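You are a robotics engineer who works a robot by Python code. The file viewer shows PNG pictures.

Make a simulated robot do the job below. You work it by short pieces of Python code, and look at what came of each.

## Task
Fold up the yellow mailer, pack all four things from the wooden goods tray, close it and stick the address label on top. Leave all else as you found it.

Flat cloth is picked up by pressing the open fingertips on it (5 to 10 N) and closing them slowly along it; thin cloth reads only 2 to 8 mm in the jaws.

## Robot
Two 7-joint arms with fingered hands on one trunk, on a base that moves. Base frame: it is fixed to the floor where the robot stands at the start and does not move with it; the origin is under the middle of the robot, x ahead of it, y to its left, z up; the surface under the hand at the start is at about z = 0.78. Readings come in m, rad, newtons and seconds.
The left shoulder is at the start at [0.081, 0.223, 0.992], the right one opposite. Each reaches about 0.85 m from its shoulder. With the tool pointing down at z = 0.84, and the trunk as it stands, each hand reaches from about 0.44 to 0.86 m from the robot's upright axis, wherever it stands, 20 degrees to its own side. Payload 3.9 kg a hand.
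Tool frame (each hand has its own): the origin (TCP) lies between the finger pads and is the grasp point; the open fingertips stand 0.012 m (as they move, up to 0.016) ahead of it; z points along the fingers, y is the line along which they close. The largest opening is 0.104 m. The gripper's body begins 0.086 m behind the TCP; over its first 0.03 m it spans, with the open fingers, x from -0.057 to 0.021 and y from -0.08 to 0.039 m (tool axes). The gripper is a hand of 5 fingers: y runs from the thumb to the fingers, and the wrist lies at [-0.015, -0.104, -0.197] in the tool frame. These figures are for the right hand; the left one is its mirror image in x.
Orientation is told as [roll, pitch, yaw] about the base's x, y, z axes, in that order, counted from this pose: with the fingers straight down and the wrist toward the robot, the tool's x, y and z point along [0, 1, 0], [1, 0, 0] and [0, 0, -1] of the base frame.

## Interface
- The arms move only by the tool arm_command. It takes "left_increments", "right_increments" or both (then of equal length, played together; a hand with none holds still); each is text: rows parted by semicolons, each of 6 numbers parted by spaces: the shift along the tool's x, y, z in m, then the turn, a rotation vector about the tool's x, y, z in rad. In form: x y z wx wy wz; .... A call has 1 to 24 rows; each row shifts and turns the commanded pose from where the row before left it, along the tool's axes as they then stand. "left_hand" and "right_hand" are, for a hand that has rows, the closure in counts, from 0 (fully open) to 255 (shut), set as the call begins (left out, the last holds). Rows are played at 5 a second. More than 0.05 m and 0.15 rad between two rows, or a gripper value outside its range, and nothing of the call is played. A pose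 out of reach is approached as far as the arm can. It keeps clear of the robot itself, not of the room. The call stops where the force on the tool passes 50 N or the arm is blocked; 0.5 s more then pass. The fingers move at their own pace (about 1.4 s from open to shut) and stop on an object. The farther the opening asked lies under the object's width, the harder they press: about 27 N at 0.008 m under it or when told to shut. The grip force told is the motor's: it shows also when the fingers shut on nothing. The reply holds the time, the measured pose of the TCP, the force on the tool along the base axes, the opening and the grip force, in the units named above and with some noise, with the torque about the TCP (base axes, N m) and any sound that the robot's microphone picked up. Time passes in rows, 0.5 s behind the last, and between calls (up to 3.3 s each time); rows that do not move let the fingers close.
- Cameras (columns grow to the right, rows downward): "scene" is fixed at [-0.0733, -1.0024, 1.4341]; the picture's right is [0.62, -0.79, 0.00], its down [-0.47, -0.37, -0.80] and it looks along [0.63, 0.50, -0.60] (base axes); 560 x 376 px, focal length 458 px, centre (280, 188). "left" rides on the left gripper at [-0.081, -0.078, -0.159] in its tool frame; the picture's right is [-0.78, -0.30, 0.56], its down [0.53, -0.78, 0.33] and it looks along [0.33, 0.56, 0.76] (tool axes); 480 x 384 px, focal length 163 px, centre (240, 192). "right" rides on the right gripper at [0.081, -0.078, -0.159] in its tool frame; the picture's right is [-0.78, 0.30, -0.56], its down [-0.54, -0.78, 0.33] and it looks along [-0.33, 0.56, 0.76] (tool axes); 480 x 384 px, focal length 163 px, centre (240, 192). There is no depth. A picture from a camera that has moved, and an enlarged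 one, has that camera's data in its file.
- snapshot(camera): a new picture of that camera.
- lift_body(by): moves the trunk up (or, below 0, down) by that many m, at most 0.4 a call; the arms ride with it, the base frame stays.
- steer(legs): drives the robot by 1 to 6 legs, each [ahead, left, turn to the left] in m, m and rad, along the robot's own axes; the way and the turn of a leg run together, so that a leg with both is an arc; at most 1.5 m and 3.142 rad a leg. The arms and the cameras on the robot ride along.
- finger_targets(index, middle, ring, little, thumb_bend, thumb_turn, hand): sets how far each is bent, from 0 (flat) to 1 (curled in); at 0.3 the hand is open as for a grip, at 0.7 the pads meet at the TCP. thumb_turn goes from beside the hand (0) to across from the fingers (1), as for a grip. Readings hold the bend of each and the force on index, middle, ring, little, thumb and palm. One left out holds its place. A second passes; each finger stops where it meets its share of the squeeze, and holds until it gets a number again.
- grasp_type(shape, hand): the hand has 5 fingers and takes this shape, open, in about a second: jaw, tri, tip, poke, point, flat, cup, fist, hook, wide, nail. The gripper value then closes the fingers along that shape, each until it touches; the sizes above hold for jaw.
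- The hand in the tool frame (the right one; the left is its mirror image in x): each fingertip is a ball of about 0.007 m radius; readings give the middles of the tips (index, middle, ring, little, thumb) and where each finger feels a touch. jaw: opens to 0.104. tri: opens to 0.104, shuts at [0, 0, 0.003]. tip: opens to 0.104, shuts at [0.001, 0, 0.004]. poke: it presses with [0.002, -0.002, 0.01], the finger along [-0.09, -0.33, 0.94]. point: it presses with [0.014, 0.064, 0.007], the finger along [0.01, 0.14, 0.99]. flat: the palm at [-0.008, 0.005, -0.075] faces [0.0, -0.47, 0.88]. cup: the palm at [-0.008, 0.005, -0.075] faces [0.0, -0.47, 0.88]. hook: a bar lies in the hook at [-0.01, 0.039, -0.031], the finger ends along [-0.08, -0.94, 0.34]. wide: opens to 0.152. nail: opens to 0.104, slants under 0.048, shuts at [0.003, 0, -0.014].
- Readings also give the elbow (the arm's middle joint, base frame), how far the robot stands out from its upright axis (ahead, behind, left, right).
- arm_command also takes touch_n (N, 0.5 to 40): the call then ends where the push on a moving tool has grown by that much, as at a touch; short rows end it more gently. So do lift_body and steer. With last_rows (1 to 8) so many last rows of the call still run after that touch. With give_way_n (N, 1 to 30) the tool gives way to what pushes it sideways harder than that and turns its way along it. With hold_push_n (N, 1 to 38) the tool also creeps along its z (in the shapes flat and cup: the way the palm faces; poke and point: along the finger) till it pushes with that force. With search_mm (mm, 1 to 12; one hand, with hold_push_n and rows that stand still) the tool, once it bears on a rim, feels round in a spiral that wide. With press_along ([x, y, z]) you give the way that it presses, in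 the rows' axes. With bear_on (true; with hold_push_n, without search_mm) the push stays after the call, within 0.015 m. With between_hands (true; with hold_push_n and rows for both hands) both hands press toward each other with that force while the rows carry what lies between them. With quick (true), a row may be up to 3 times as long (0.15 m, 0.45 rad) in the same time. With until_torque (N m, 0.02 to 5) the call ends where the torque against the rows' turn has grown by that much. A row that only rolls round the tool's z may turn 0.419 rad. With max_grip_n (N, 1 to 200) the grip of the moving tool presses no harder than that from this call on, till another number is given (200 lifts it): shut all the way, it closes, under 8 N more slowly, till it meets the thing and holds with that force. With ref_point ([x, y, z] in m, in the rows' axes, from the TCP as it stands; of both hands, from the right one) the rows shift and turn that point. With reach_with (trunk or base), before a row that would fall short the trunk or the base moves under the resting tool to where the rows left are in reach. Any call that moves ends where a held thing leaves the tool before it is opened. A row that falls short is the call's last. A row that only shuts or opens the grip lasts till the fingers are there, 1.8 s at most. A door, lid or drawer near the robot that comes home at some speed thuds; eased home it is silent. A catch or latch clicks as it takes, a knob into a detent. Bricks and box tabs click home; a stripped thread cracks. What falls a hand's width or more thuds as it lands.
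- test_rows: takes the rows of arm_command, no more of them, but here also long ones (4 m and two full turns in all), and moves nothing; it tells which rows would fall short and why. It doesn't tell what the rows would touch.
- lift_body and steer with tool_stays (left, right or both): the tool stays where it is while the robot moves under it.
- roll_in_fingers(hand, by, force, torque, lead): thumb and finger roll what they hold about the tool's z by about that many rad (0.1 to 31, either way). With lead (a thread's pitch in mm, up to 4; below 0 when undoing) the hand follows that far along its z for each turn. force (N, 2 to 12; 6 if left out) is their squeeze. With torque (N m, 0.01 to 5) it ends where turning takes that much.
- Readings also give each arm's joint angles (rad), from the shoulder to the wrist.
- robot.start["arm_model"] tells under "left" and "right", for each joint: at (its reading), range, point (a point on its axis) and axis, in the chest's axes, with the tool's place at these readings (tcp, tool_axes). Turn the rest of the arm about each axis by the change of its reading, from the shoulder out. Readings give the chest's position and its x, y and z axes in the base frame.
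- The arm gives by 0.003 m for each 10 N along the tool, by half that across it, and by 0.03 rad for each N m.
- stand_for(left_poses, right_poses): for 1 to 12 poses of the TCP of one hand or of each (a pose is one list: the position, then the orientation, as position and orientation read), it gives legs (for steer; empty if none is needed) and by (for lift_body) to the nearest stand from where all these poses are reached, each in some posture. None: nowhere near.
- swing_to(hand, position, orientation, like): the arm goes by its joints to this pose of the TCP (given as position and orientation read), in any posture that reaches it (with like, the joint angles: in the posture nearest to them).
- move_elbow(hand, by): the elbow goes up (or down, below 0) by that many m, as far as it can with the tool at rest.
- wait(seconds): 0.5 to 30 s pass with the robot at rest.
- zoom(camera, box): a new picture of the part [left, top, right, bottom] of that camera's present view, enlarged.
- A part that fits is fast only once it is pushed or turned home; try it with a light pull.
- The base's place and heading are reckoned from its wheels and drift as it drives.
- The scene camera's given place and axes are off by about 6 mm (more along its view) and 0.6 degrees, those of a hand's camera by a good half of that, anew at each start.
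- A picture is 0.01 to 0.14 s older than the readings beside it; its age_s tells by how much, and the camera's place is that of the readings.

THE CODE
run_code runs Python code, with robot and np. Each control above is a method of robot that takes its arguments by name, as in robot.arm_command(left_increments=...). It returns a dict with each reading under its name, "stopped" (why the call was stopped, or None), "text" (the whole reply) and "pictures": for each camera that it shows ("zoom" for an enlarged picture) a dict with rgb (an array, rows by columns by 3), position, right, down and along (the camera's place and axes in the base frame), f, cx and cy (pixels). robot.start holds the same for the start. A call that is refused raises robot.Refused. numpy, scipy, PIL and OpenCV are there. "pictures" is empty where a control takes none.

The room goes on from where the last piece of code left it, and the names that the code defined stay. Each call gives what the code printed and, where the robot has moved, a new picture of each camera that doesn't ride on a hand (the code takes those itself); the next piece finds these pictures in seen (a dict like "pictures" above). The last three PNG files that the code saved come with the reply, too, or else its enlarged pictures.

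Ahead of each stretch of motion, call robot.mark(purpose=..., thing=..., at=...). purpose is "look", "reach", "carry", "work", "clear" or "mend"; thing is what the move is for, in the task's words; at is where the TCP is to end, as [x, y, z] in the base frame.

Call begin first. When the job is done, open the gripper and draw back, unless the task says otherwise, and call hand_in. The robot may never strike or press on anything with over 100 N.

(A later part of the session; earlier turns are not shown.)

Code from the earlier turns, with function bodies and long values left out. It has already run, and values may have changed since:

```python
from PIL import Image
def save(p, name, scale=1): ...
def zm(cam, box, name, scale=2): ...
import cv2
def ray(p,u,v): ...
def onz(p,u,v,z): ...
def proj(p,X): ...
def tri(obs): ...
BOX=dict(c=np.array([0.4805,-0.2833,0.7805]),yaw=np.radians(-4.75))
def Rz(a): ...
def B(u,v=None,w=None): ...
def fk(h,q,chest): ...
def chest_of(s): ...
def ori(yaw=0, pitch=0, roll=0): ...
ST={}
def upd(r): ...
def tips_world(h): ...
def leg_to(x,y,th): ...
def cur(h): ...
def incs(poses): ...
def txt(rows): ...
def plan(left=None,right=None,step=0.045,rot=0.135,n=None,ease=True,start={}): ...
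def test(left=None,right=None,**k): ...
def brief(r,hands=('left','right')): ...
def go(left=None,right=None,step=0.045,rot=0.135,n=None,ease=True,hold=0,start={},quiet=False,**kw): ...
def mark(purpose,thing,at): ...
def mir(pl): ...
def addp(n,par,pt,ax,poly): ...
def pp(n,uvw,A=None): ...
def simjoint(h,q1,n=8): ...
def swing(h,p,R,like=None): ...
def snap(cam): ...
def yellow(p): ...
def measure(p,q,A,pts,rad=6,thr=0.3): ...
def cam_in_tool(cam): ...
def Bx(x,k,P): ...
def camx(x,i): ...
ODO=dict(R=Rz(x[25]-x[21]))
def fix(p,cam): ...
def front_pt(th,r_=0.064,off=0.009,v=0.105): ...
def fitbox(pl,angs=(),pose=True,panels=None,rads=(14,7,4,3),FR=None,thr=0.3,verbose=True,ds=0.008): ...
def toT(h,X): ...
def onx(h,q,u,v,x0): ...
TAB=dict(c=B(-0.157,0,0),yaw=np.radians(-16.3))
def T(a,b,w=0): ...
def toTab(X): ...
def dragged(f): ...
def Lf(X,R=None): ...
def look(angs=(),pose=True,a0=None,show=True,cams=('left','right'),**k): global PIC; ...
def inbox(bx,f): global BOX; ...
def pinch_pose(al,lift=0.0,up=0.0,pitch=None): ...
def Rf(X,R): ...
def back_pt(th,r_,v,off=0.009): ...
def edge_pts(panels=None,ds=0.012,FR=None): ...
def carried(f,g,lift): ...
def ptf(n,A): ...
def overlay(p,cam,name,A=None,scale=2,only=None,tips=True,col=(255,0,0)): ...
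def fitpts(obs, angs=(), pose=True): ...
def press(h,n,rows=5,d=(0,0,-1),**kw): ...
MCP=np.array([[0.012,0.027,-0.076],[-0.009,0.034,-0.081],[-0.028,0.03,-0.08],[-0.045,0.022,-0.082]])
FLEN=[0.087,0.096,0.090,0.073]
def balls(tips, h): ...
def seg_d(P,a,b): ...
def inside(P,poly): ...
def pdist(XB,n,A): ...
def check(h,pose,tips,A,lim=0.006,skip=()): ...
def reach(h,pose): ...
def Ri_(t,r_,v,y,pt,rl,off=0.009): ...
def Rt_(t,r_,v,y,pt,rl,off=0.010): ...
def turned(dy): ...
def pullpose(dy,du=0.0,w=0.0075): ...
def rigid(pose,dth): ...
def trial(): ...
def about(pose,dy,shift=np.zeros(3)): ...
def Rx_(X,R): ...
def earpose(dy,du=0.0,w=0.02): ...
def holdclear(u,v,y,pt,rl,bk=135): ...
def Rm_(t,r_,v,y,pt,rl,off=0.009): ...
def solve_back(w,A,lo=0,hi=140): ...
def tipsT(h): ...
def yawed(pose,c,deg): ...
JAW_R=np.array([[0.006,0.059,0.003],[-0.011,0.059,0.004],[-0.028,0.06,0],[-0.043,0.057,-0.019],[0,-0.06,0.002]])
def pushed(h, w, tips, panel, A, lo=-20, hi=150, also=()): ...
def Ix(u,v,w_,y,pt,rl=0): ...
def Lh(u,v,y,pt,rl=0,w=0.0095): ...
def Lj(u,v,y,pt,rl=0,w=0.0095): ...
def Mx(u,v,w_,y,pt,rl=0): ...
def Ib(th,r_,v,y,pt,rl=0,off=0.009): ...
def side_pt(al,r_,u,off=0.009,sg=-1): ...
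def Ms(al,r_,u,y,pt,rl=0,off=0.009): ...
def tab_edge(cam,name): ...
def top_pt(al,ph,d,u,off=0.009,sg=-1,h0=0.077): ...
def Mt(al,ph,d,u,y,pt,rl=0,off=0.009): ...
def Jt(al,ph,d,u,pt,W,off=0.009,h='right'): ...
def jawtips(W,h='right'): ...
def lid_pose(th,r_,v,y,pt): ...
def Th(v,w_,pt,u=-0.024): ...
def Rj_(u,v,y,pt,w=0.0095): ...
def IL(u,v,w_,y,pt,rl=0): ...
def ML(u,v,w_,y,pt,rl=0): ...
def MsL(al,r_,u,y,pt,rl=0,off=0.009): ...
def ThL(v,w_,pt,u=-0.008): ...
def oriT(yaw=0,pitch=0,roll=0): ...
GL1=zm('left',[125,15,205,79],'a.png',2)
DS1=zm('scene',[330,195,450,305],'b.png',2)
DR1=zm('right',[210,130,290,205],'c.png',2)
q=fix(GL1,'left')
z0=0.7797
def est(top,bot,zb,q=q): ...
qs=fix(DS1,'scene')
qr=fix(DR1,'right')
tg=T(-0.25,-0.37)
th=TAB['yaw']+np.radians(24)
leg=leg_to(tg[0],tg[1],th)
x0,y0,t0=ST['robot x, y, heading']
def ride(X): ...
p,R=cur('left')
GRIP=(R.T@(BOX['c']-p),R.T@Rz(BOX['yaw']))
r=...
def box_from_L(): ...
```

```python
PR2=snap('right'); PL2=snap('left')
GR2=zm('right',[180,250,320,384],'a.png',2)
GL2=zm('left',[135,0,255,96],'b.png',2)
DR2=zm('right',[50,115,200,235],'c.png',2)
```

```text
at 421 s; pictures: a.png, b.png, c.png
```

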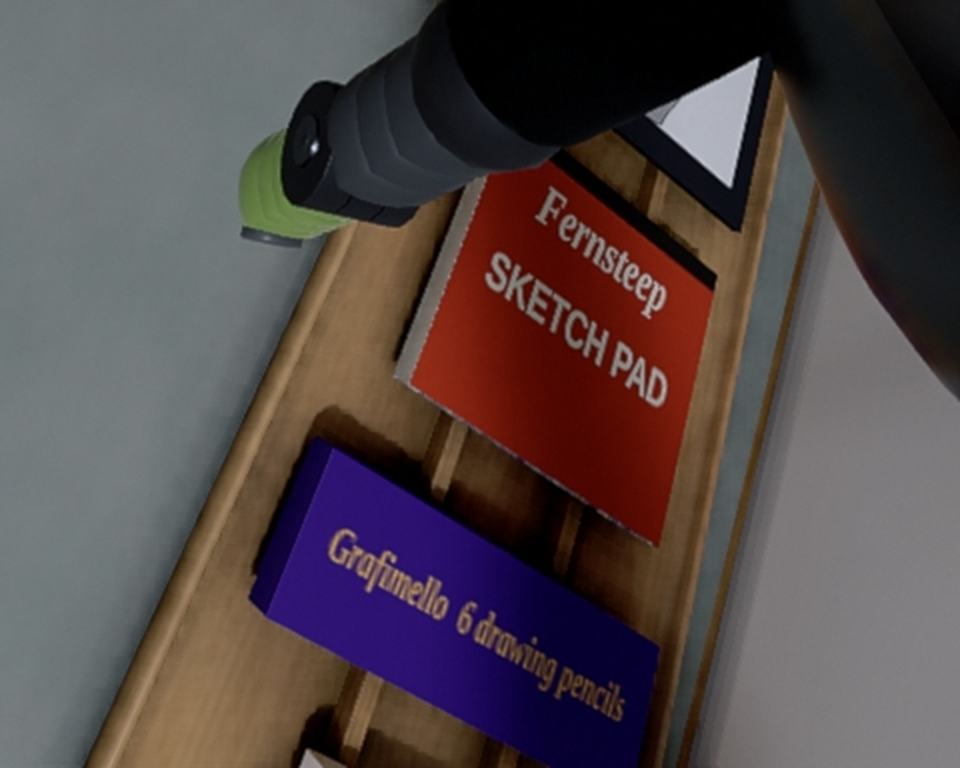

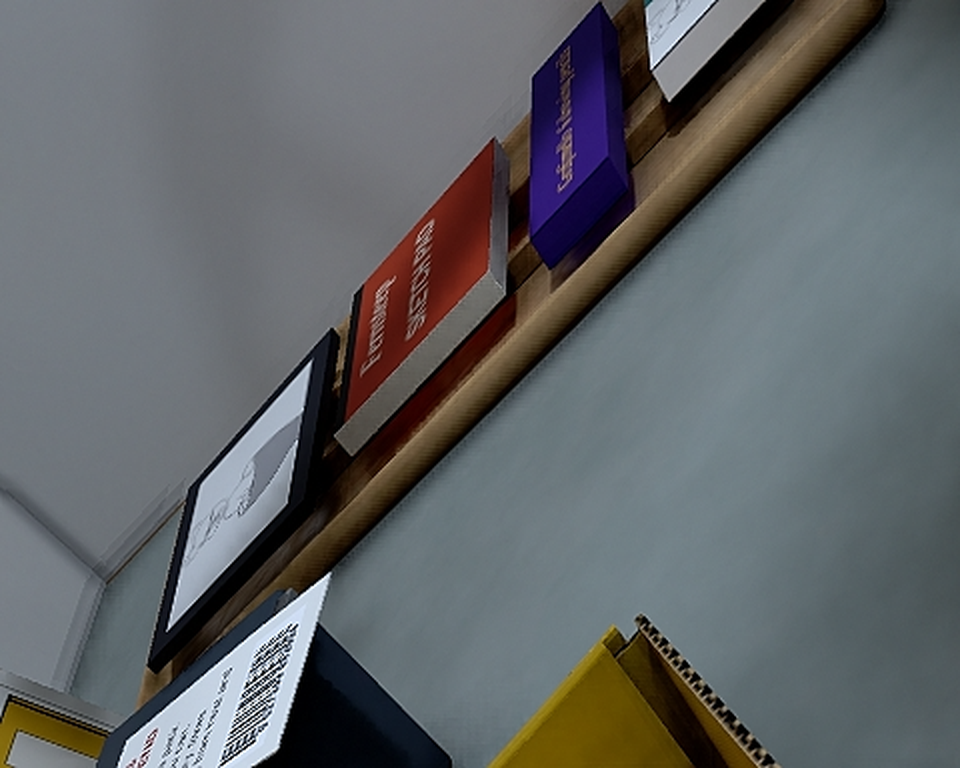

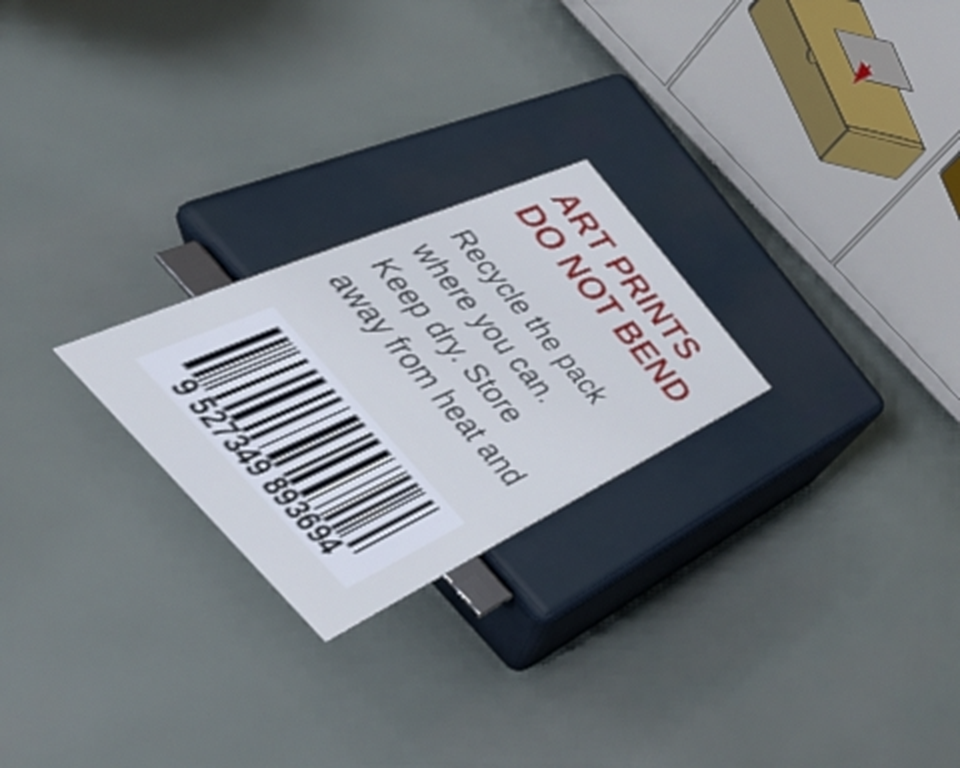

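```python
qr=fix(GR2,'right'); ql=fix(GL2,'left'); qd=fix(DR2,'right')
X,e=tri([(qd,326/2,641/2),(ql,330/2,572/2)]); print('label NR',np.round(toTab(X),4),e)
X,e=tri([(qd,53/2,349/2),(ql,276/2,752/2)]); print('label NL',np.round(toTab(X),4),e)
zl=0.7797+0.0775
LN=np.array([onz(qd,u/2,v/2,zl) for u,v in [(587,159),(53,349),(326,641),(771,388)]]); print(np.round(toTab(LN),4),np.linalg.norm(LN-np.roll(LN,1,0),axis=1))
LO=np.array([onz(qs,u/2,v/2,zl) for u,v in [(553,167),(223,305),(401,490),(741,332)]]); print(np.round(toTab(LO),4),np.linalg.norm(LO-np.roll(LO,1,0),axis=1))
for nm,a_,b_ in [('pad NL top',(411,384),(490,267)),('pad NL bot',(395,374),(505,293)),('pad NR',(657,547),(495,137)),('pad FR',(717,277),(354,294)),('pen FL top',(331,446),(530,238)),('pen FL bot',(316,435),(550,268)),('pen NL top',(267,614),(609,155)),('pen NL bot',(250,598),(627,189)),('pen FR',(659,646),(532,76)),('frame NR',(739,231),(333,327)),('mat NR',(731,188),(313,358))]:
    X,e=tri([(qr,a_[0]/2,a_[1]/2),(ql,b_[0]/2,b_[1]/2)]); print(nm,np.round(toTab(X),4),e)
for zz in (0.028,0.032):
    print(zz,np.round([toTab(onz(ql,u/2,v/2,z0+zz)) for u,v in [(333,327),(297,512),(148,664),(188,488)]],3).tolist())
```

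```text
label NR [ 0.2611 -0.4685  0.075 ] [0.001 0.001]
label NL [ 0.2691 -0.3926  0.0745] [0.0007 0.0007]
[[ 0.3827 -0.4042  0.0775]
 [ 0.2693 -0.3935  0.0775]
 [ 0.2618 -0.4684  0.0775]
 [ 0.3748 -0.4797  0.0775]] [0.076  0.1139 0.0753 0.1136]
[[ 0.3793 -0.3996  0.0775]
 [ 0.2657 -0.3887  0.0775]
 [ 0.2576 -0.4645  0.0775]
 [ 0.3712 -0.4749  0.0775]] [0.0758 0.1142 0.0762 0.1141]
pad NL top [ 0.2852 -0.7841  0.0256] [0.0019 0.0019]
pad NL bot [ 0.2859 -0.7833  0.0157] [0.0017 0.0017]
pad NR [ 0.3004 -0.9303  0.0255] [0.0014 0.0014]
pad FR [ 0.4038 -0.9192  0.0266] [0.001 0.001]
pen FL top [ 0.2555 -0.7626  0.0279] [0.0016 0.0016]
pen FL bot [ 0.256  -0.7639  0.0157] [0.0016 0.0016]
pen NL top [ 0.2119 -0.7692  0.027 ] [0.0017 0.0017]
pen NL bot [ 0.2121 -0.7691  0.0153] [0.0012 0.0012]
pen FR [ 0.2739 -0.9433  0.028 ] [0.0017 0.0017]
frame NR [ 0.432  -0.9322  0.0211] [0.0019 0.0019]
mat NR [ 0.4457 -0.918   0.0213] [0.0018 0.0018]
0.028 [[0.414, -0.898, 0.028], [0.401, -0.721, 0.028], [0.52, -0.714, 0.028], [0.54, -0.889, 0.028]]
0.032 [[0.404, -0.878, 0.032], [0.392, -0.705, 0.032], [0.508, -0.698, 0.032], [0.528, -0.869, 0.032]]
at 421 s; pictures: none, as the robot has not moved
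```

```python
sh=fk('right',ST['right_joint angles'],chest_of(ST))[2][1]; print('shoulder',np.round(toTab(sh),3), 'chest',ST['chest position'])
for pt in (0,8):
    for w in (0.17,0.02):
        pose=(T(0.49,-0.84,w),oriT(5,pt)); print(pt,w,round(reach('right',pose),3))
Rw=[(T(0.33,-0.7,0.20),oriT(12,0)),(T(0.45,-0.85,0.17),oriT(5,0))]
r=test(right=Rw+[(T(0.49,-0.84,0.02),oriT(5,0))])
```

```text
shoulder [-0.13  -0.567  0.373] chest [-0.0247, -0.5571, 1.1546]
0 0.17 0.596
0 0.02 0.617
8 0.17 0.575
8 0.02 0.6
12 rows: every row is in reach
right fingertips at the last pose, as now bent (base frame): [[0.622, -1.211, 0.798], [0.62, -1.228, 0.797], [0.617, -1.245, 0.801], [0.611, -1.259, 0.82], [0.505, -1.194, 0.799]]
at 424 s; pictures: scene
```

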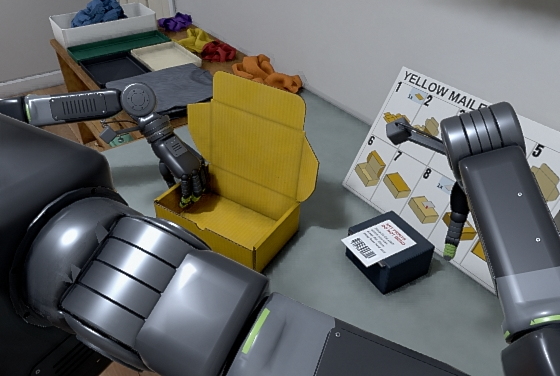

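```python
p,R=cur('left')
mark('carry','yellow mailer',p-[0,0,0.010])
r=go(left=[(p-[0,0,0.010],R)],n=2,quiet=True); box_from_L()
mark('reach','framed print',Rw[-1][0])
r=upd(robot.grasp_type(shape='wide',hand='right')); WIDE_R=np.array(ST['right_fingertips']); print(WIDE_R,ST['right_gripper_width'])
r=upd(robot.arm_command(left_increments='0 0 0 0 0 0',left_hand=150,max_grip_n=200)); print(ST['left_gripper_width'])
Lw=[(B(-0.006,0.121,0.085),ori(-90,0)),(B(-0.008,0.135,0.11),ori(-90,0)),(B(-0.01,0.20,0.125),ori(-90,0))]
r=go(left=Lw,right=Rw)
print(np.round(toTab(np.array(ST['right_elbow'])),3))
look((),pose=False)
```

```text
box [ 0.144  -0.1866  0.0015] 19.81401413265097
[[ 0.0059  0.0816 -0.0143]
 [-0.0111  0.0812 -0.0124]
 [-0.0272  0.08   -0.0131]
 [-0.0452  0.0754 -0.0337]
 [-0.0013 -0.0831 -0.0155]] 0.1512
0.0435
  > left joints allow a turn about the tool's z of: [2.269, -3.491]
  > right joints allow a turn about the tool's z of: [1.92, -0.698]
L tcpB [ -9.6 200.6 126.1] ypr [-90.    0.2   0. ] F_B [0.5 0.1 0. ] w 0.0432 ff [0.0, 0.1, 0.0, 0.1, 0.0, 0.1] q [ 1.14  0.94 -1.05  1.68  1.86 -1.37 -1.03]
R tcpB [  63.1 -726.9  172.4] ypr [-15.   -0.1   0.2] F_B [-0.  -0.6 -0.3] w 0.1518 ff [0.0, 0.0, 0.1, 0.0, 0.1, 0.1] q [ 0.67  1.46 -0.46  1.06  1.49 -1.02 -0.13]
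[ 0.045 -0.846  0.346]
at 430 s; pictures: scene, l.png, r.png
```

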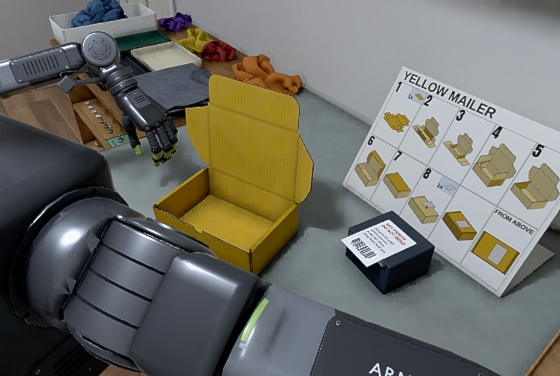

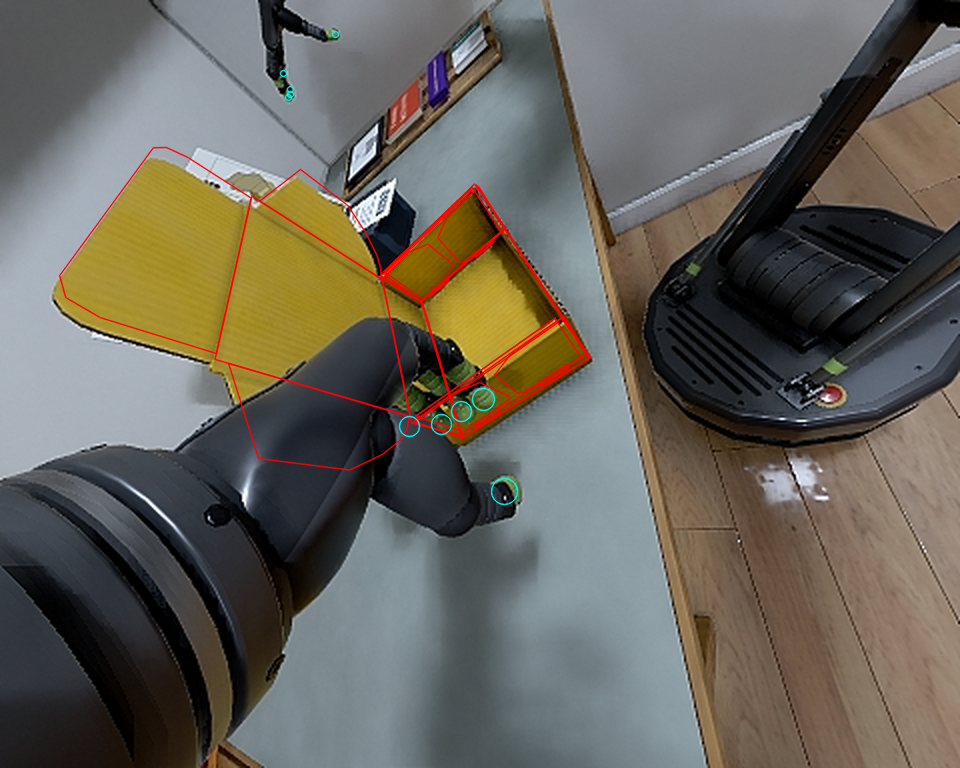

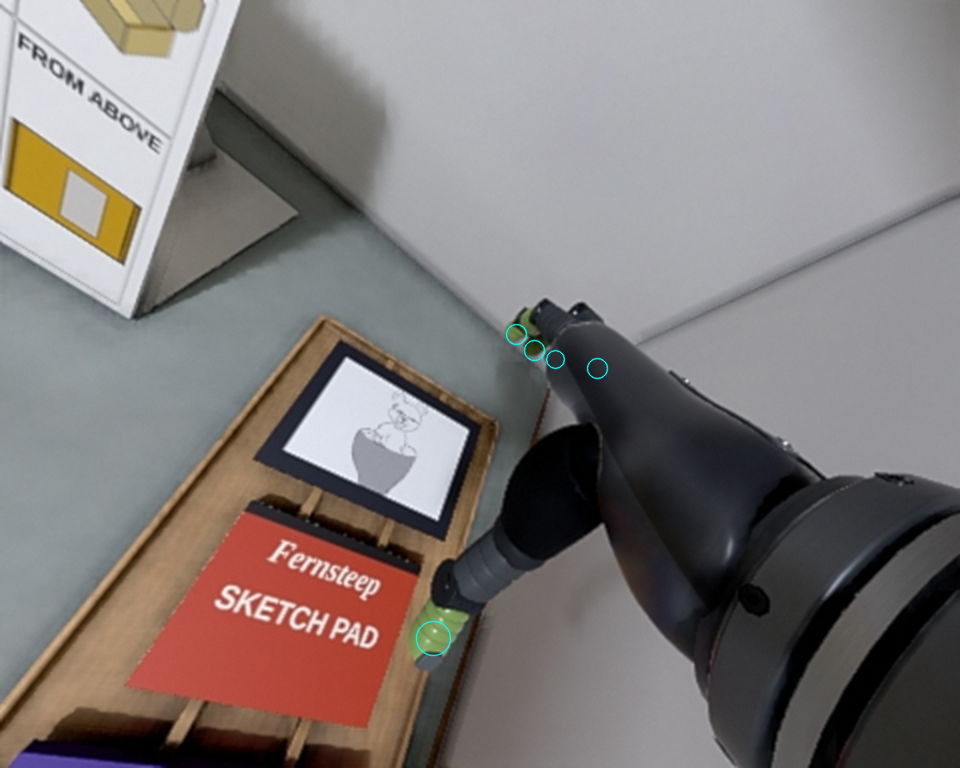

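```python
PR3=snap('right')
GR3=zm('right',[115,150,265,280],'a.png',2)
GL3=zm('left',[165,50,215,105],'b.png',2)
GL4=zm('left',[120,0,185,55],'c.png',2)
```

```text
at 430 s; pictures: a.png, b.png, c.png
```

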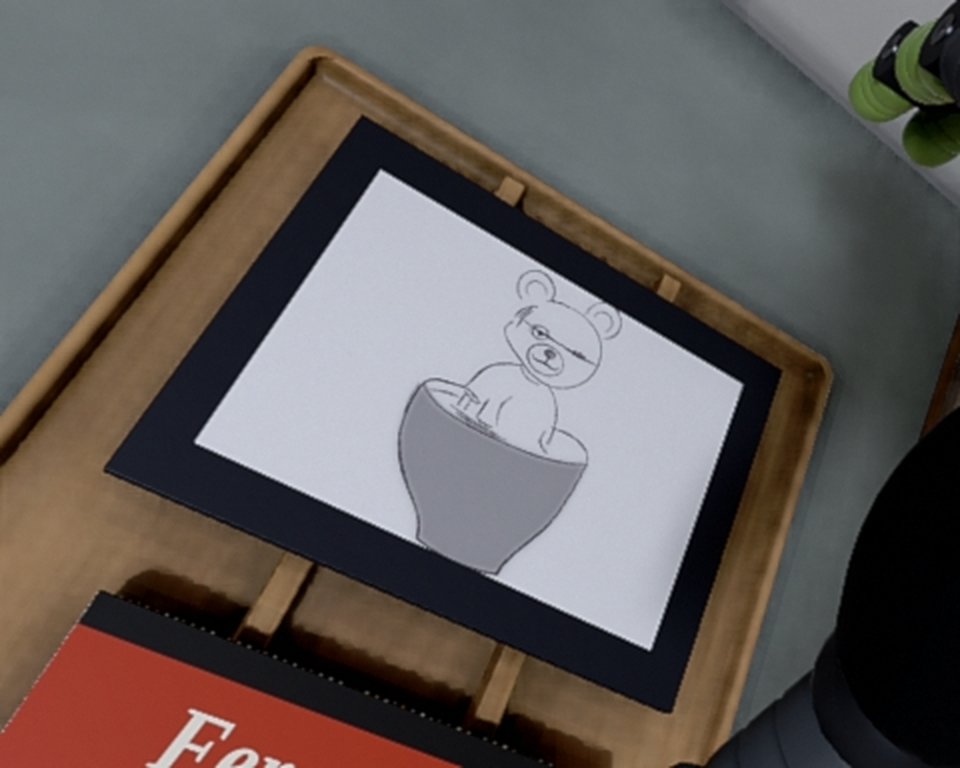

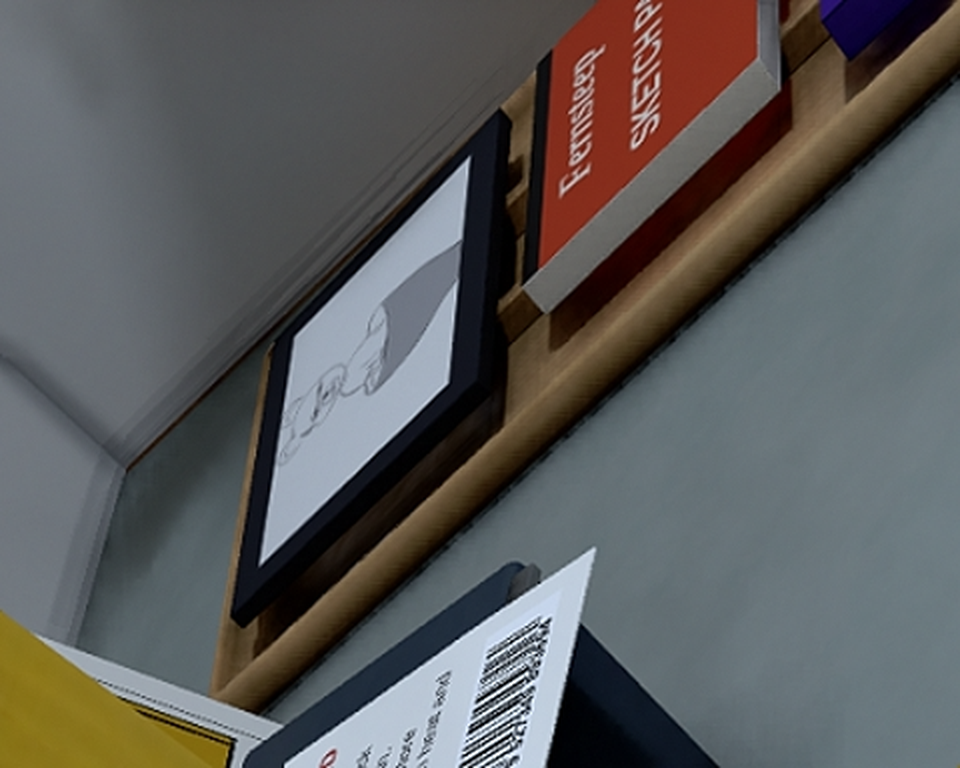

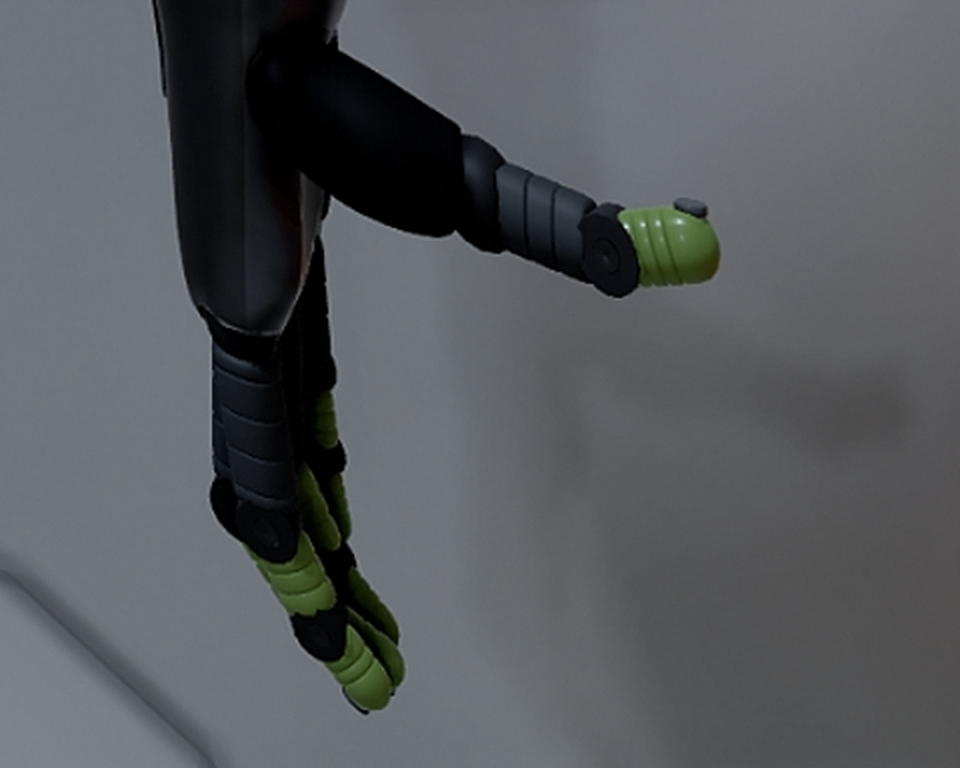

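```python
q3=fix(GR3,'right'); ql3=fix(GL3,'left')
for nm,a_,b_ in [('mat NL',(195,442),(449,381)),('mat NR',(652,650),(470,155)),('mat FL',(381,169),(259,567)),('mat FR',(744,385),(290,344)),('NR',(671,711),(501,108)),('FL',(363,115),(230,613))]:
    X,e=tri([(q3,a_[0]/2,a_[1]/2),(ql3,b_[0]/2,b_[1]/2)]); print(nm,np.round(toTab(X),4),e)
X,e=tri([(q3,652/2,650/2),(qr,731/2,188/2)]); print('mat NR RR',np.round(toTab(X),4),e)
X,e=tri([(ql3,245/2,627/2),(ql3,245/2,627/2),(q3,363/2,115/2)]); 
Xt=onz(ql3,230/2,613/2,z0+0.021); print('thick',[(h,np.round(proj(ql3,Xt-[0,0,h])*2)) for h in (0.004,0.005,0.006)])
for zz in (0.020,0.022):
    P=np.array([toTab(onz(q3,u/2,v/2,z0+zz)) for u,v in [(104,468),(671,711),(782,370),(363,115)]]); print(zz,np.round(P,4).tolist(),np.round(np.linalg.norm(P-np.roll(P,1,0),axis=1),4),P.mean(0))
for nm,uv,zz in [('rail1 l',(287,552),.016),('rail1 r',(312,562),.016),('rail2 l',(503,645),.016),('rail2 r',(523,653),.016),('rail1 end',(513,180),.016),('rail2 end',(672,277),.016),('rim far',(560,200),.016),('rim far2',(700,280),.016),('pad FL',(100,591),.026),('pad F',(540,767),.026)]:
    print(nm,np.round(toTab(onz(q3,uv[0]/2,uv[1]/2,z0+zz)),4))
```

```text
mat NL [ 0.4287 -0.7625  0.0219] [0.0007 0.0007]
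mat NR [ 0.4444 -0.9124  0.0215] [0.0001 0.0001]
mat FL [ 0.5288 -0.7522  0.0217] [0.0006 0.0006]
mat FR [ 0.5463 -0.9025  0.0204] [0.0014 0.0014]
NR [ 0.4312 -0.9278  0.021 ] [0.0005 0.0005]
FL [ 0.5409 -0.7369  0.0222] [0.0006 0.0006]
mat NR RR [ 0.443  -0.9094  0.0281] [0.0001 0.0001]
thick [(0.004, array([240., 622.])), (0.005, array([242., 624.])), (0.006, array([244., 626.]))]
0.02 [[0.4133, -0.7489, 0.02], [0.4318, -0.928, 0.02], [0.5609, -0.9153, 0.02], [0.5428, -0.7363, 0.02]] [0.1301 0.1801 0.1297 0.1799] [ 0.4872 -0.8321  0.02  ]
0.022 [[0.413, -0.7491, 0.022], [0.4314, -0.927, 0.022], [0.5596, -0.9144, 0.022], [0.5417, -0.7366, 0.022]] [0.1293 0.1789 0.1288 0.1787] [ 0.4865 -0.8318  0.022 ]
rail1 l [ 0.4178 -0.7997  0.016 ]
rail1 r [ 0.4187 -0.8069  0.016 ]
rail2 l [ 0.4247 -0.8685  0.016 ]
rail2 r [ 0.4256 -0.8754  0.016 ]
rail1 end [ 0.5597 -0.7882  0.016 ]
rail2 end [ 0.5674 -0.8581  0.016 ]
rim far [ 0.5649 -0.8061  0.016 ]
rim far2 [ 0.5741 -0.8687  0.016 ]
pad FL [ 0.3885 -0.7676  0.026 ]
pad F [ 0.3999 -0.8929  0.026 ]
at 430 s; pictures: none, as the robot has not moved
```

```python
q4=fix(GL4,'left'); pR,RR_=cur('right')
def intool(q,uv,x,pose=None):
    p_,R_=pose or cur('right'); o,d=ray(q,uv[0]/2,uv[1]/2); o=R_.T@(o-p_); d=R_.T@d; return o+d*(x-o[0])/d[0]
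for nm,uv,x in [('th tip',(685,247),-0.001),('th DIP',(607,257),0.006),('th MCP',(470,195),0.006),('idx tip',(368,688),0.006),('idx DIP',(318,636),0.012),('idx PIP',(262,530),0.012),('idx MCP',(245,330),0.012)]:
    print(nm,np.round(intool(q4,uv,x),4))
print(ST['right_bend'],ST['right_fingertips']); print(JAW_R, MCP, FLEN)
print(ST['left_bend'],ST['left_fingertips'])
```

```text
th tip [-0.001  -0.081  -0.0148]
th DIP [ 0.006  -0.0641 -0.0269]
th MCP [ 0.006  -0.0449 -0.0556]
idx tip [ 0.006   0.0848 -0.013 ]
idx DIP [ 0.012   0.0811 -0.0294]
idx PIP [ 0.012   0.0692 -0.0522]
idx MCP [ 0.012   0.029  -0.0772]
[0.14, 0.16, 0.13, 0.0, 0.0, 1.0] [[0.0066, 0.0822, -0.0143], [-0.0112, 0.0826, -0.0129], [-0.0278, 0.0846, -0.0166], [-0.0457, 0.0779, -0.0385], [-0.0007, -0.0836, -0.0145]]
[[ 0.006  0.059  0.003]
 [-0.011  0.059  0.004]
 [-0.028  0.06   0.   ]
 [-0.043  0.057 -0.019]
 [ 0.    -0.06   0.002]] [[ 0.012  0.027 -0.076]
 [-0.009  0.034 -0.081]
 [-0.028  0.03  -0.08 ]
 [-0.045  0.022 -0.082]] [0.087, 0.096, 0.09, 0.073]
[0.54, 0.53, 0.54, 0.53, 0.53, 1.0] [[-0.0066, 0.0278, 0.0038], [0.0111, 0.0294, 0.0037], [0.0271, 0.0282, 0.001], [0.0423, 0.0318, -0.0125], [-0.0002, -0.0298, 0.0025]]
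at 430 s; pictures: none, as the robot has not moved
```

```python
def camtool(p,cam,pose):
    return fix(p,cam),pose
# right camera in tool frame is fixed: use its pose now with the intrinsics of the older zoom
def ray_tool(pz,uv,ref):
    q=fix(pz,'right'); o,d=ray(q,uv[0]/2,uv[1]/2); qf=fix(ref,'right'); qn=fix(PR3,'right')
    Ra=np.array([qf[k] for k in ('right','down','along')]); Rb=np.array([qn[k] for k in ('right','down','along')])
    d=Rb.T@(Ra@d); o=qn['position']; return RR_.T@(o-pR),RR_.T@d
for x in (0.007,0.009,0.011):
    o,d=ray_tool(GR2,(312,148),PR2); print(x,'jaw open DIP',np.round(o+d*(x-o[0])/d[0],4))
ZT=zm('right',[190,255,270,345],'a.png',2)
ZF=zm('right',[155,152,255,232],'b.png',2)
ZS=zm('scene',[110,105,200,175],'c.png',2)
```

```text
0.007 jaw open DIP [ 0.007  -0.0544 -0.0123]
0.009 jaw open DIP [ 0.009  -0.0549 -0.0161]
0.011 jaw open DIP [ 0.011  -0.0554 -0.02  ]
at 430 s; pictures: a.png, b.png, c.png
```

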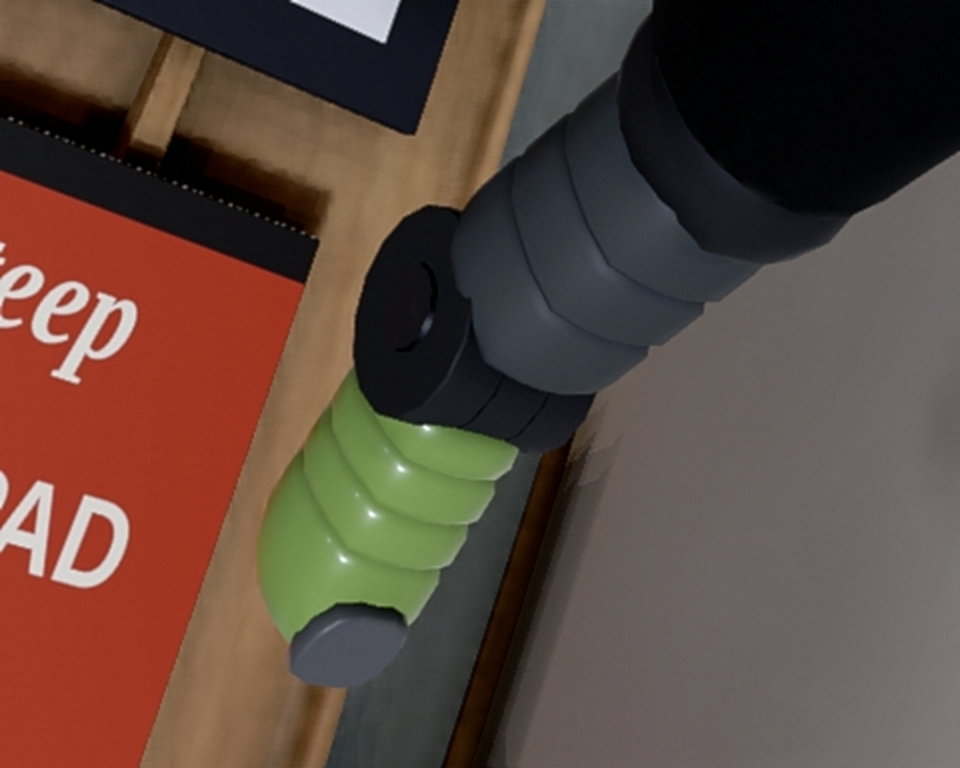

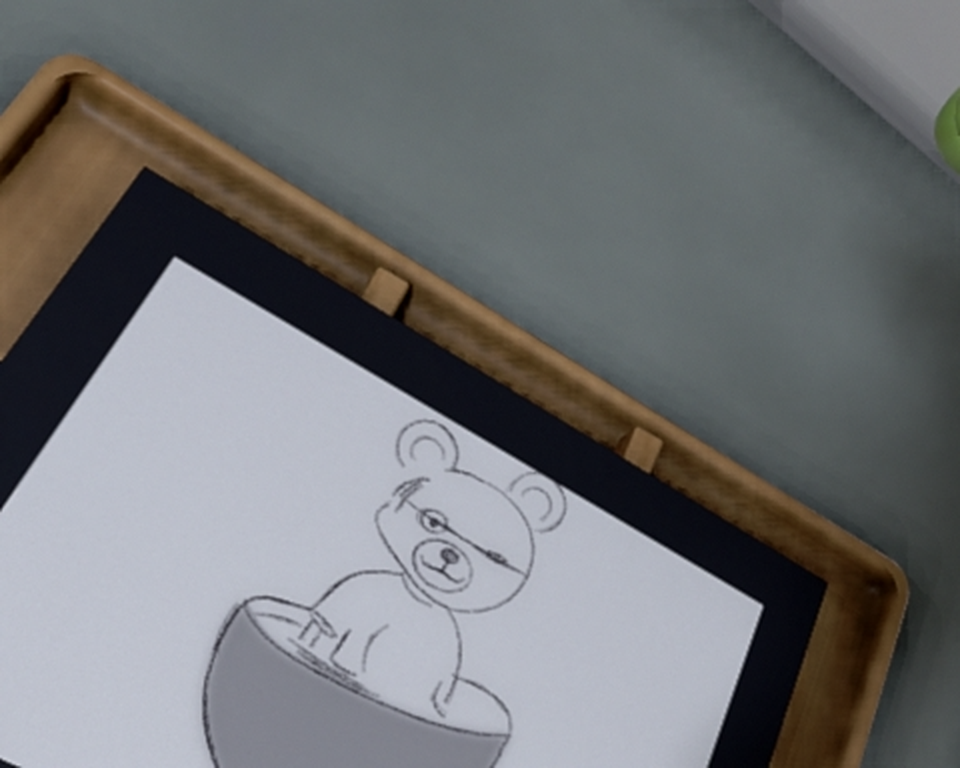

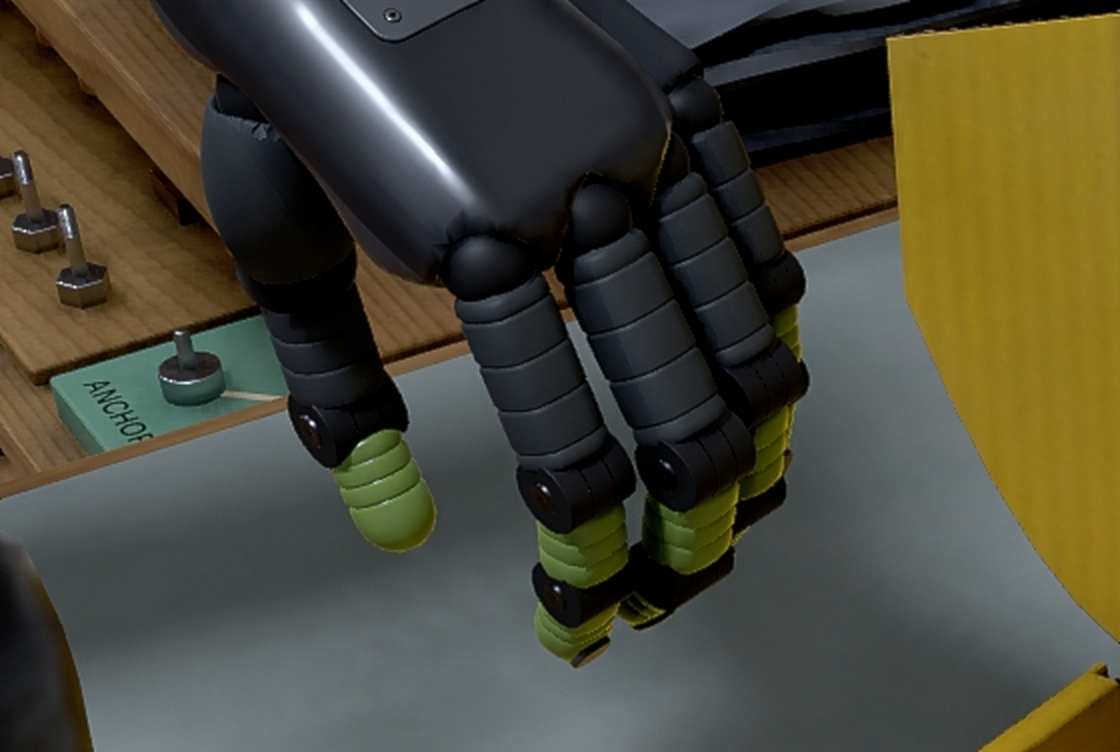

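```python
X,e=tri([(fix(ZF,'right'),72/2,64/2),(ql3,214/2,697/2)]); print('rim corner',np.round(toTab(X),4),e)
r=upd(robot.finger_targets(index=0.02,middle=0.08,ring=0.04,little=0.0,thumb_bend=0.34,hand='right'))
print(ST['right_bend'],np.array(ST['right_fingertips']),ST['right_gripper_width'])
GL5=zm('left',[120,0,185,55],'c.png',2)
```

```text
rim corner [ 0.5545 -0.7117  0.0147] [0.0008 0.0008]
[0.02, 0.14, 0.05, 0.0, 0.32, 1.0] [[ 0.013   0.094  -0.0217]
 [-0.0107  0.0879 -0.0045]
 [-0.0319  0.0929 -0.0187]
 [-0.0524  0.0753 -0.0369]
 [-0.018  -0.0522  0.0014]] 0.1361
at 431 s; pictures: scene, c.png
```

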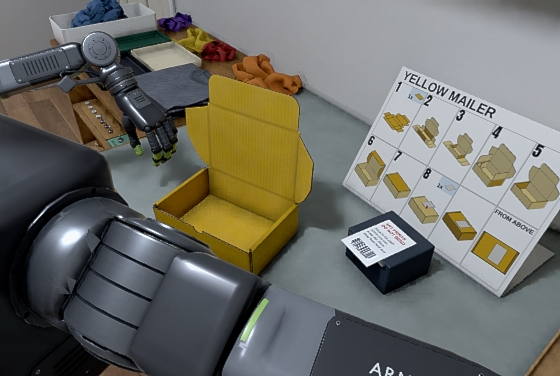

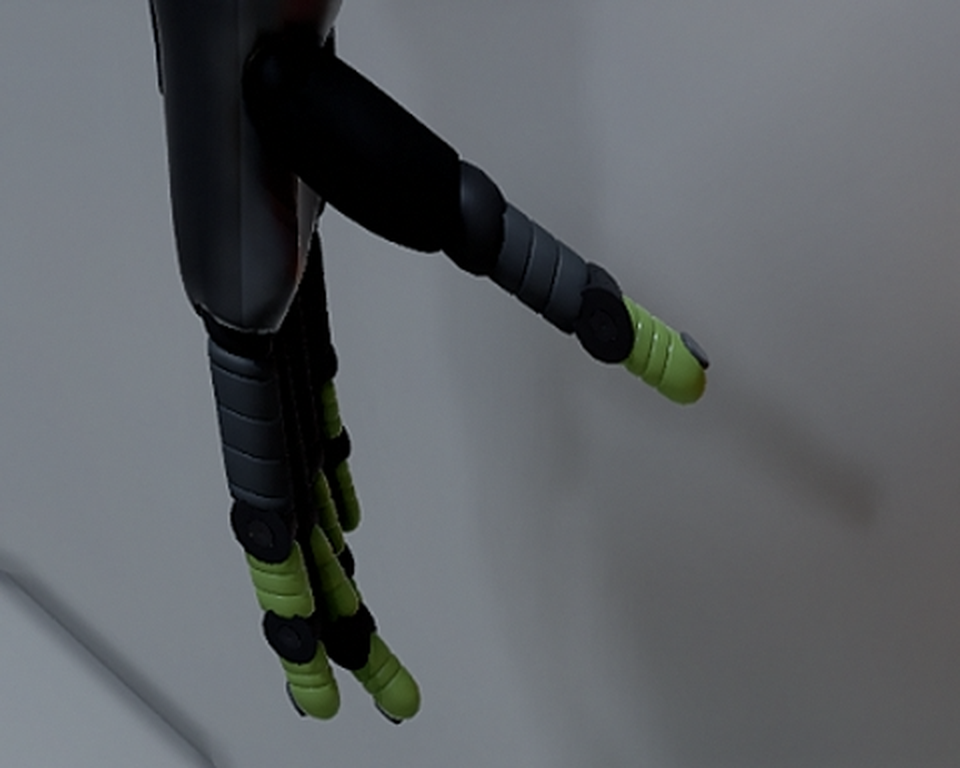

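```python
r=robot.snapshot(camera='right'); print(r['text'][:1500]); upd(r)
print(ST['right_bend'],np.array(ST['right_fingertips']))
save(r['pictures']['right'],'r.png',2)
```

```text
taken
[0.02, 0.14, 0.05, 0.0, 0.32, 1.0] [[ 0.013   0.094  -0.0217]
 [-0.0107  0.0879 -0.0045]
 [-0.0319  0.0929 -0.0187]
 [-0.0524  0.0753 -0.0369]
 [-0.018  -0.0522  0.0014]]
at 431 s; pictures: r.png
```

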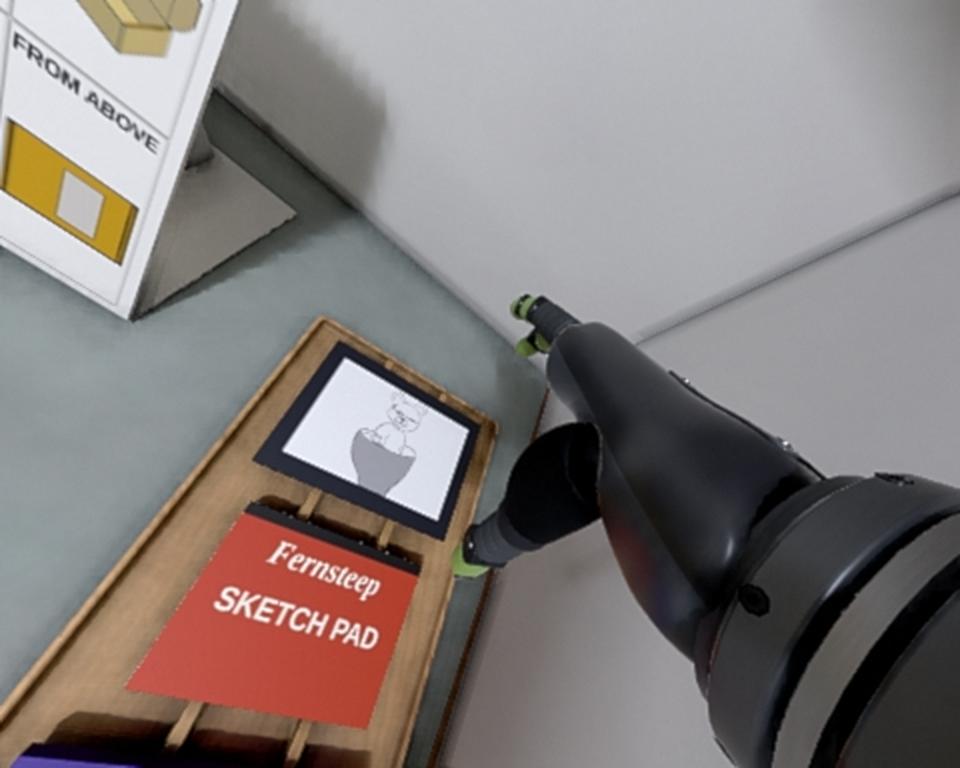

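```python
q5=fix(GL5,'left')
def lean(q,a_,b_,x):
    A_=intool(q,a_,x); B_=intool(q,b_,x); d=B_-A_; print(np.round(A_,4),np.round(B_,4),'lean',round(np.degrees(np.arctan2(d[1],d[2])),1),'len',round(np.linalg.norm(d),4))
lean(q5,(606,313),(683,380),-0.018); lean(q5,(352,638),(398,697),-0.011); lean(q5,(290,633),(315,697),0.013)
print('wide'); lean(q4,(610,249),(688,249),-0.001); lean(q4,(320,631),(368,688),0.006)
print(r.keys())
```

```text
[-0.018  -0.0446 -0.0176] [-0.018  -0.0498  0.0041] lean -13.6 len 0.0223
[-0.011   0.085  -0.0205] [-0.011   0.0883 -0.0039] lean 11.0 len 0.0169
[ 0.013   0.0863 -0.0343] [ 0.013   0.0962 -0.0215] lean 37.6 len 0.0161
wide
[-0.001  -0.0639 -0.0267] [-0.001  -0.0816 -0.0141] lean -54.5 len 0.0218
[ 0.006   0.0824 -0.0292] [ 0.006   0.0847 -0.013 ] lean 8.0 len 0.0164
dict_keys(['stopped', 'text', 'taken', 'pictures'])
at 431 s; pictures: none, as the robot has not moved
```

```python
qf=fix(ZF,'right')
PC=T(0.4868,-0.8319); PY=TAB['yaw']+np.radians(5.85)
def PP(a,b,w): return PC+Rz(PY)@np.array([a,b,w])
def toPP(X): return (np.array(X)-PC)@Rz(PY)
for nm,uv in [('rim in',(520,343)),('rim out',(528,330)),('rail end',(395,274))]: print(nm,np.round(toPP(onz(qf,uv[0]/2,uv[1]/2,z0+0.0147)),4))
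mark('reach','framed print',PP(-0.015,0.013,0.02))
r=upd(robot.finger_targets(thumb_bend=0.22,hand='right')); TP=np.array(ST['right_fingertips']); print(ST['right_bend'],TP)
Rg=oriT(5.85-1.5,-2)
def Mp(d,w): return (PP(0.065+d,0.0,w)-Rg@TP[1],Rg)
print(np.round(toPP(Mp(0.0105,0.02)[0]+TP@Rg.T)*1000,1), reach('right',Mp(0.0105,0.02)))
test(right=[Mp(0.0105,0.07),Mp(0.0105,0.017)])
```

```text
rim in [0.0803 0.0025 0.0147]
rim out [0.0844 0.0022 0.0147]
rail end [0.0784 0.0348 0.0147]
[0.02, 0.08, 0.04, 0.0, 0.25, 1.0] [[ 0.0112  0.0956 -0.0222]
 [-0.0115  0.0951 -0.0092]
 [-0.0313  0.0932 -0.0205]
 [-0.0524  0.0753 -0.0369]
 [-0.0181 -0.0637 -0.0032]]
[[ 77.   22.7  33. ]
 [ 75.5  -0.   20. ]
 [ 73.5 -19.8  31.4]
 [ 55.6 -40.4  48.4]
 [-83.5  -2.4  19.5]] 0.5915716069421325
5 rows: every row is in reach
right fingertips at the last pose, as now bent (base frame): [[0.643, -1.189, 0.808], [0.639, -1.211, 0.796], [0.632, -1.231, 0.807], [0.612, -1.248, 0.824], [0.482, -1.185, 0.795]]
at 432 s; pictures: scene
```

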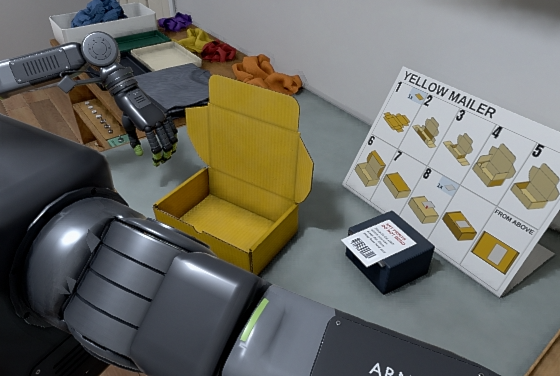

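```python
r=upd(robot.finger_targets(thumb_bend=0.29,hand='right')); TP=np.array(ST['right_fingertips']); print(ST['right_bend'],TP)
Rg=oriT(5.85-2.5,-4)
r=go(right=[Mp(0.009,0.10),Mp(0.010,0.04)],step=0.04)
TP=np.array(ST['right_fingertips']); print(ST['right_bend'],np.round(toPP(tips_world('right'))*1000,1))
def drawpts(pz,cam,name,polys=(),tips='right',scale=2):
    q=fix(pz,cam); im=np.ascontiguousarray(np.array(Image.fromarray(np.asarray(pz['rgb']).astype(np.uint8)).resize((pz['rgb'].shape[1]*scale,pz['rgb'].shape[0]*scale),Image.LANCZOS)))
    for X in polys: cv2.polylines(im,[np.round((proj(q,np.array(X))*scale-0.5)*16).astype(np.int32)],True,(255,0,0),1,cv2.LINE_AA,4)
    if tips:
        for X in tips_world(tips):
            d=(X-q['position'])@q['along']; c=proj(q,X)*scale
            if d>0.02 and np.abs(c).max()<5000: cv2.circle(im,(int(c[0]),int(c[1])),int(0.007/d*q['f']*scale),(0,255,255),1,cv2.LINE_AA)
    Image.fromarray(im).save(name)
rect=[PP(a,b,0.0215) for a,b in [(-.065,.09),(.065,.09),(.065,-.09),(-.065,-.09)]]
drawpts(robot.zoom(camera='right',box=[120,100,360,320])['pictures']['zoom'],'right','a.png',[rect])
drawpts(robot.zoom(camera='left',box=[150,35,225,105])['pictures']['zoom'],'left','b.png',[rect])
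```

```text
[0.02, 0.08, 0.04, 0.0, 0.3, 1.0] [[ 0.0112  0.0956 -0.0222]
 [-0.0115  0.0951 -0.0092]
 [-0.0313  0.0932 -0.0205]
 [-0.0524  0.0753 -0.0369]
 [-0.0181 -0.0578 -0.0008]]
  > right joints allow a turn about the tool's z of: [1.571, -0.524]
L tcpB [ -9.4 200.4 126.3] ypr [-90.    0.2  -0.1] F_B [ 0.4 -0.2 -0.7] w 0.0432 ff [0.1, 0.1, 0.0, 0.0, 0.1, 0.0] q [ 1.14  0.94 -1.05  1.68  1.86 -1.37 -1.03]
R tcpB [  86.3 -704.2   37.9] ypr [-16.3  -4.   -0.4] F_B [-0.1 -1.  -0.3] w 0.1417 ff [0.0, 0.0, 0.1, 0.1, 0.0, 0.0] q [ 0.63  1.22 -0.51  0.9   1.33 -0.89 -0.12]
[0.02, 0.08, 0.04, 0.0, 0.3, 1.0] [[ 73.6  21.6  52.6]
 [ 73.4  -0.9  40.5]
 [ 71.5 -20.6  52. ]
 [ 54.  -40.9  69.8]
 [-79.8  -1.4  42.9]]
at 435 s; pictures: scene, a.png, b.png
```

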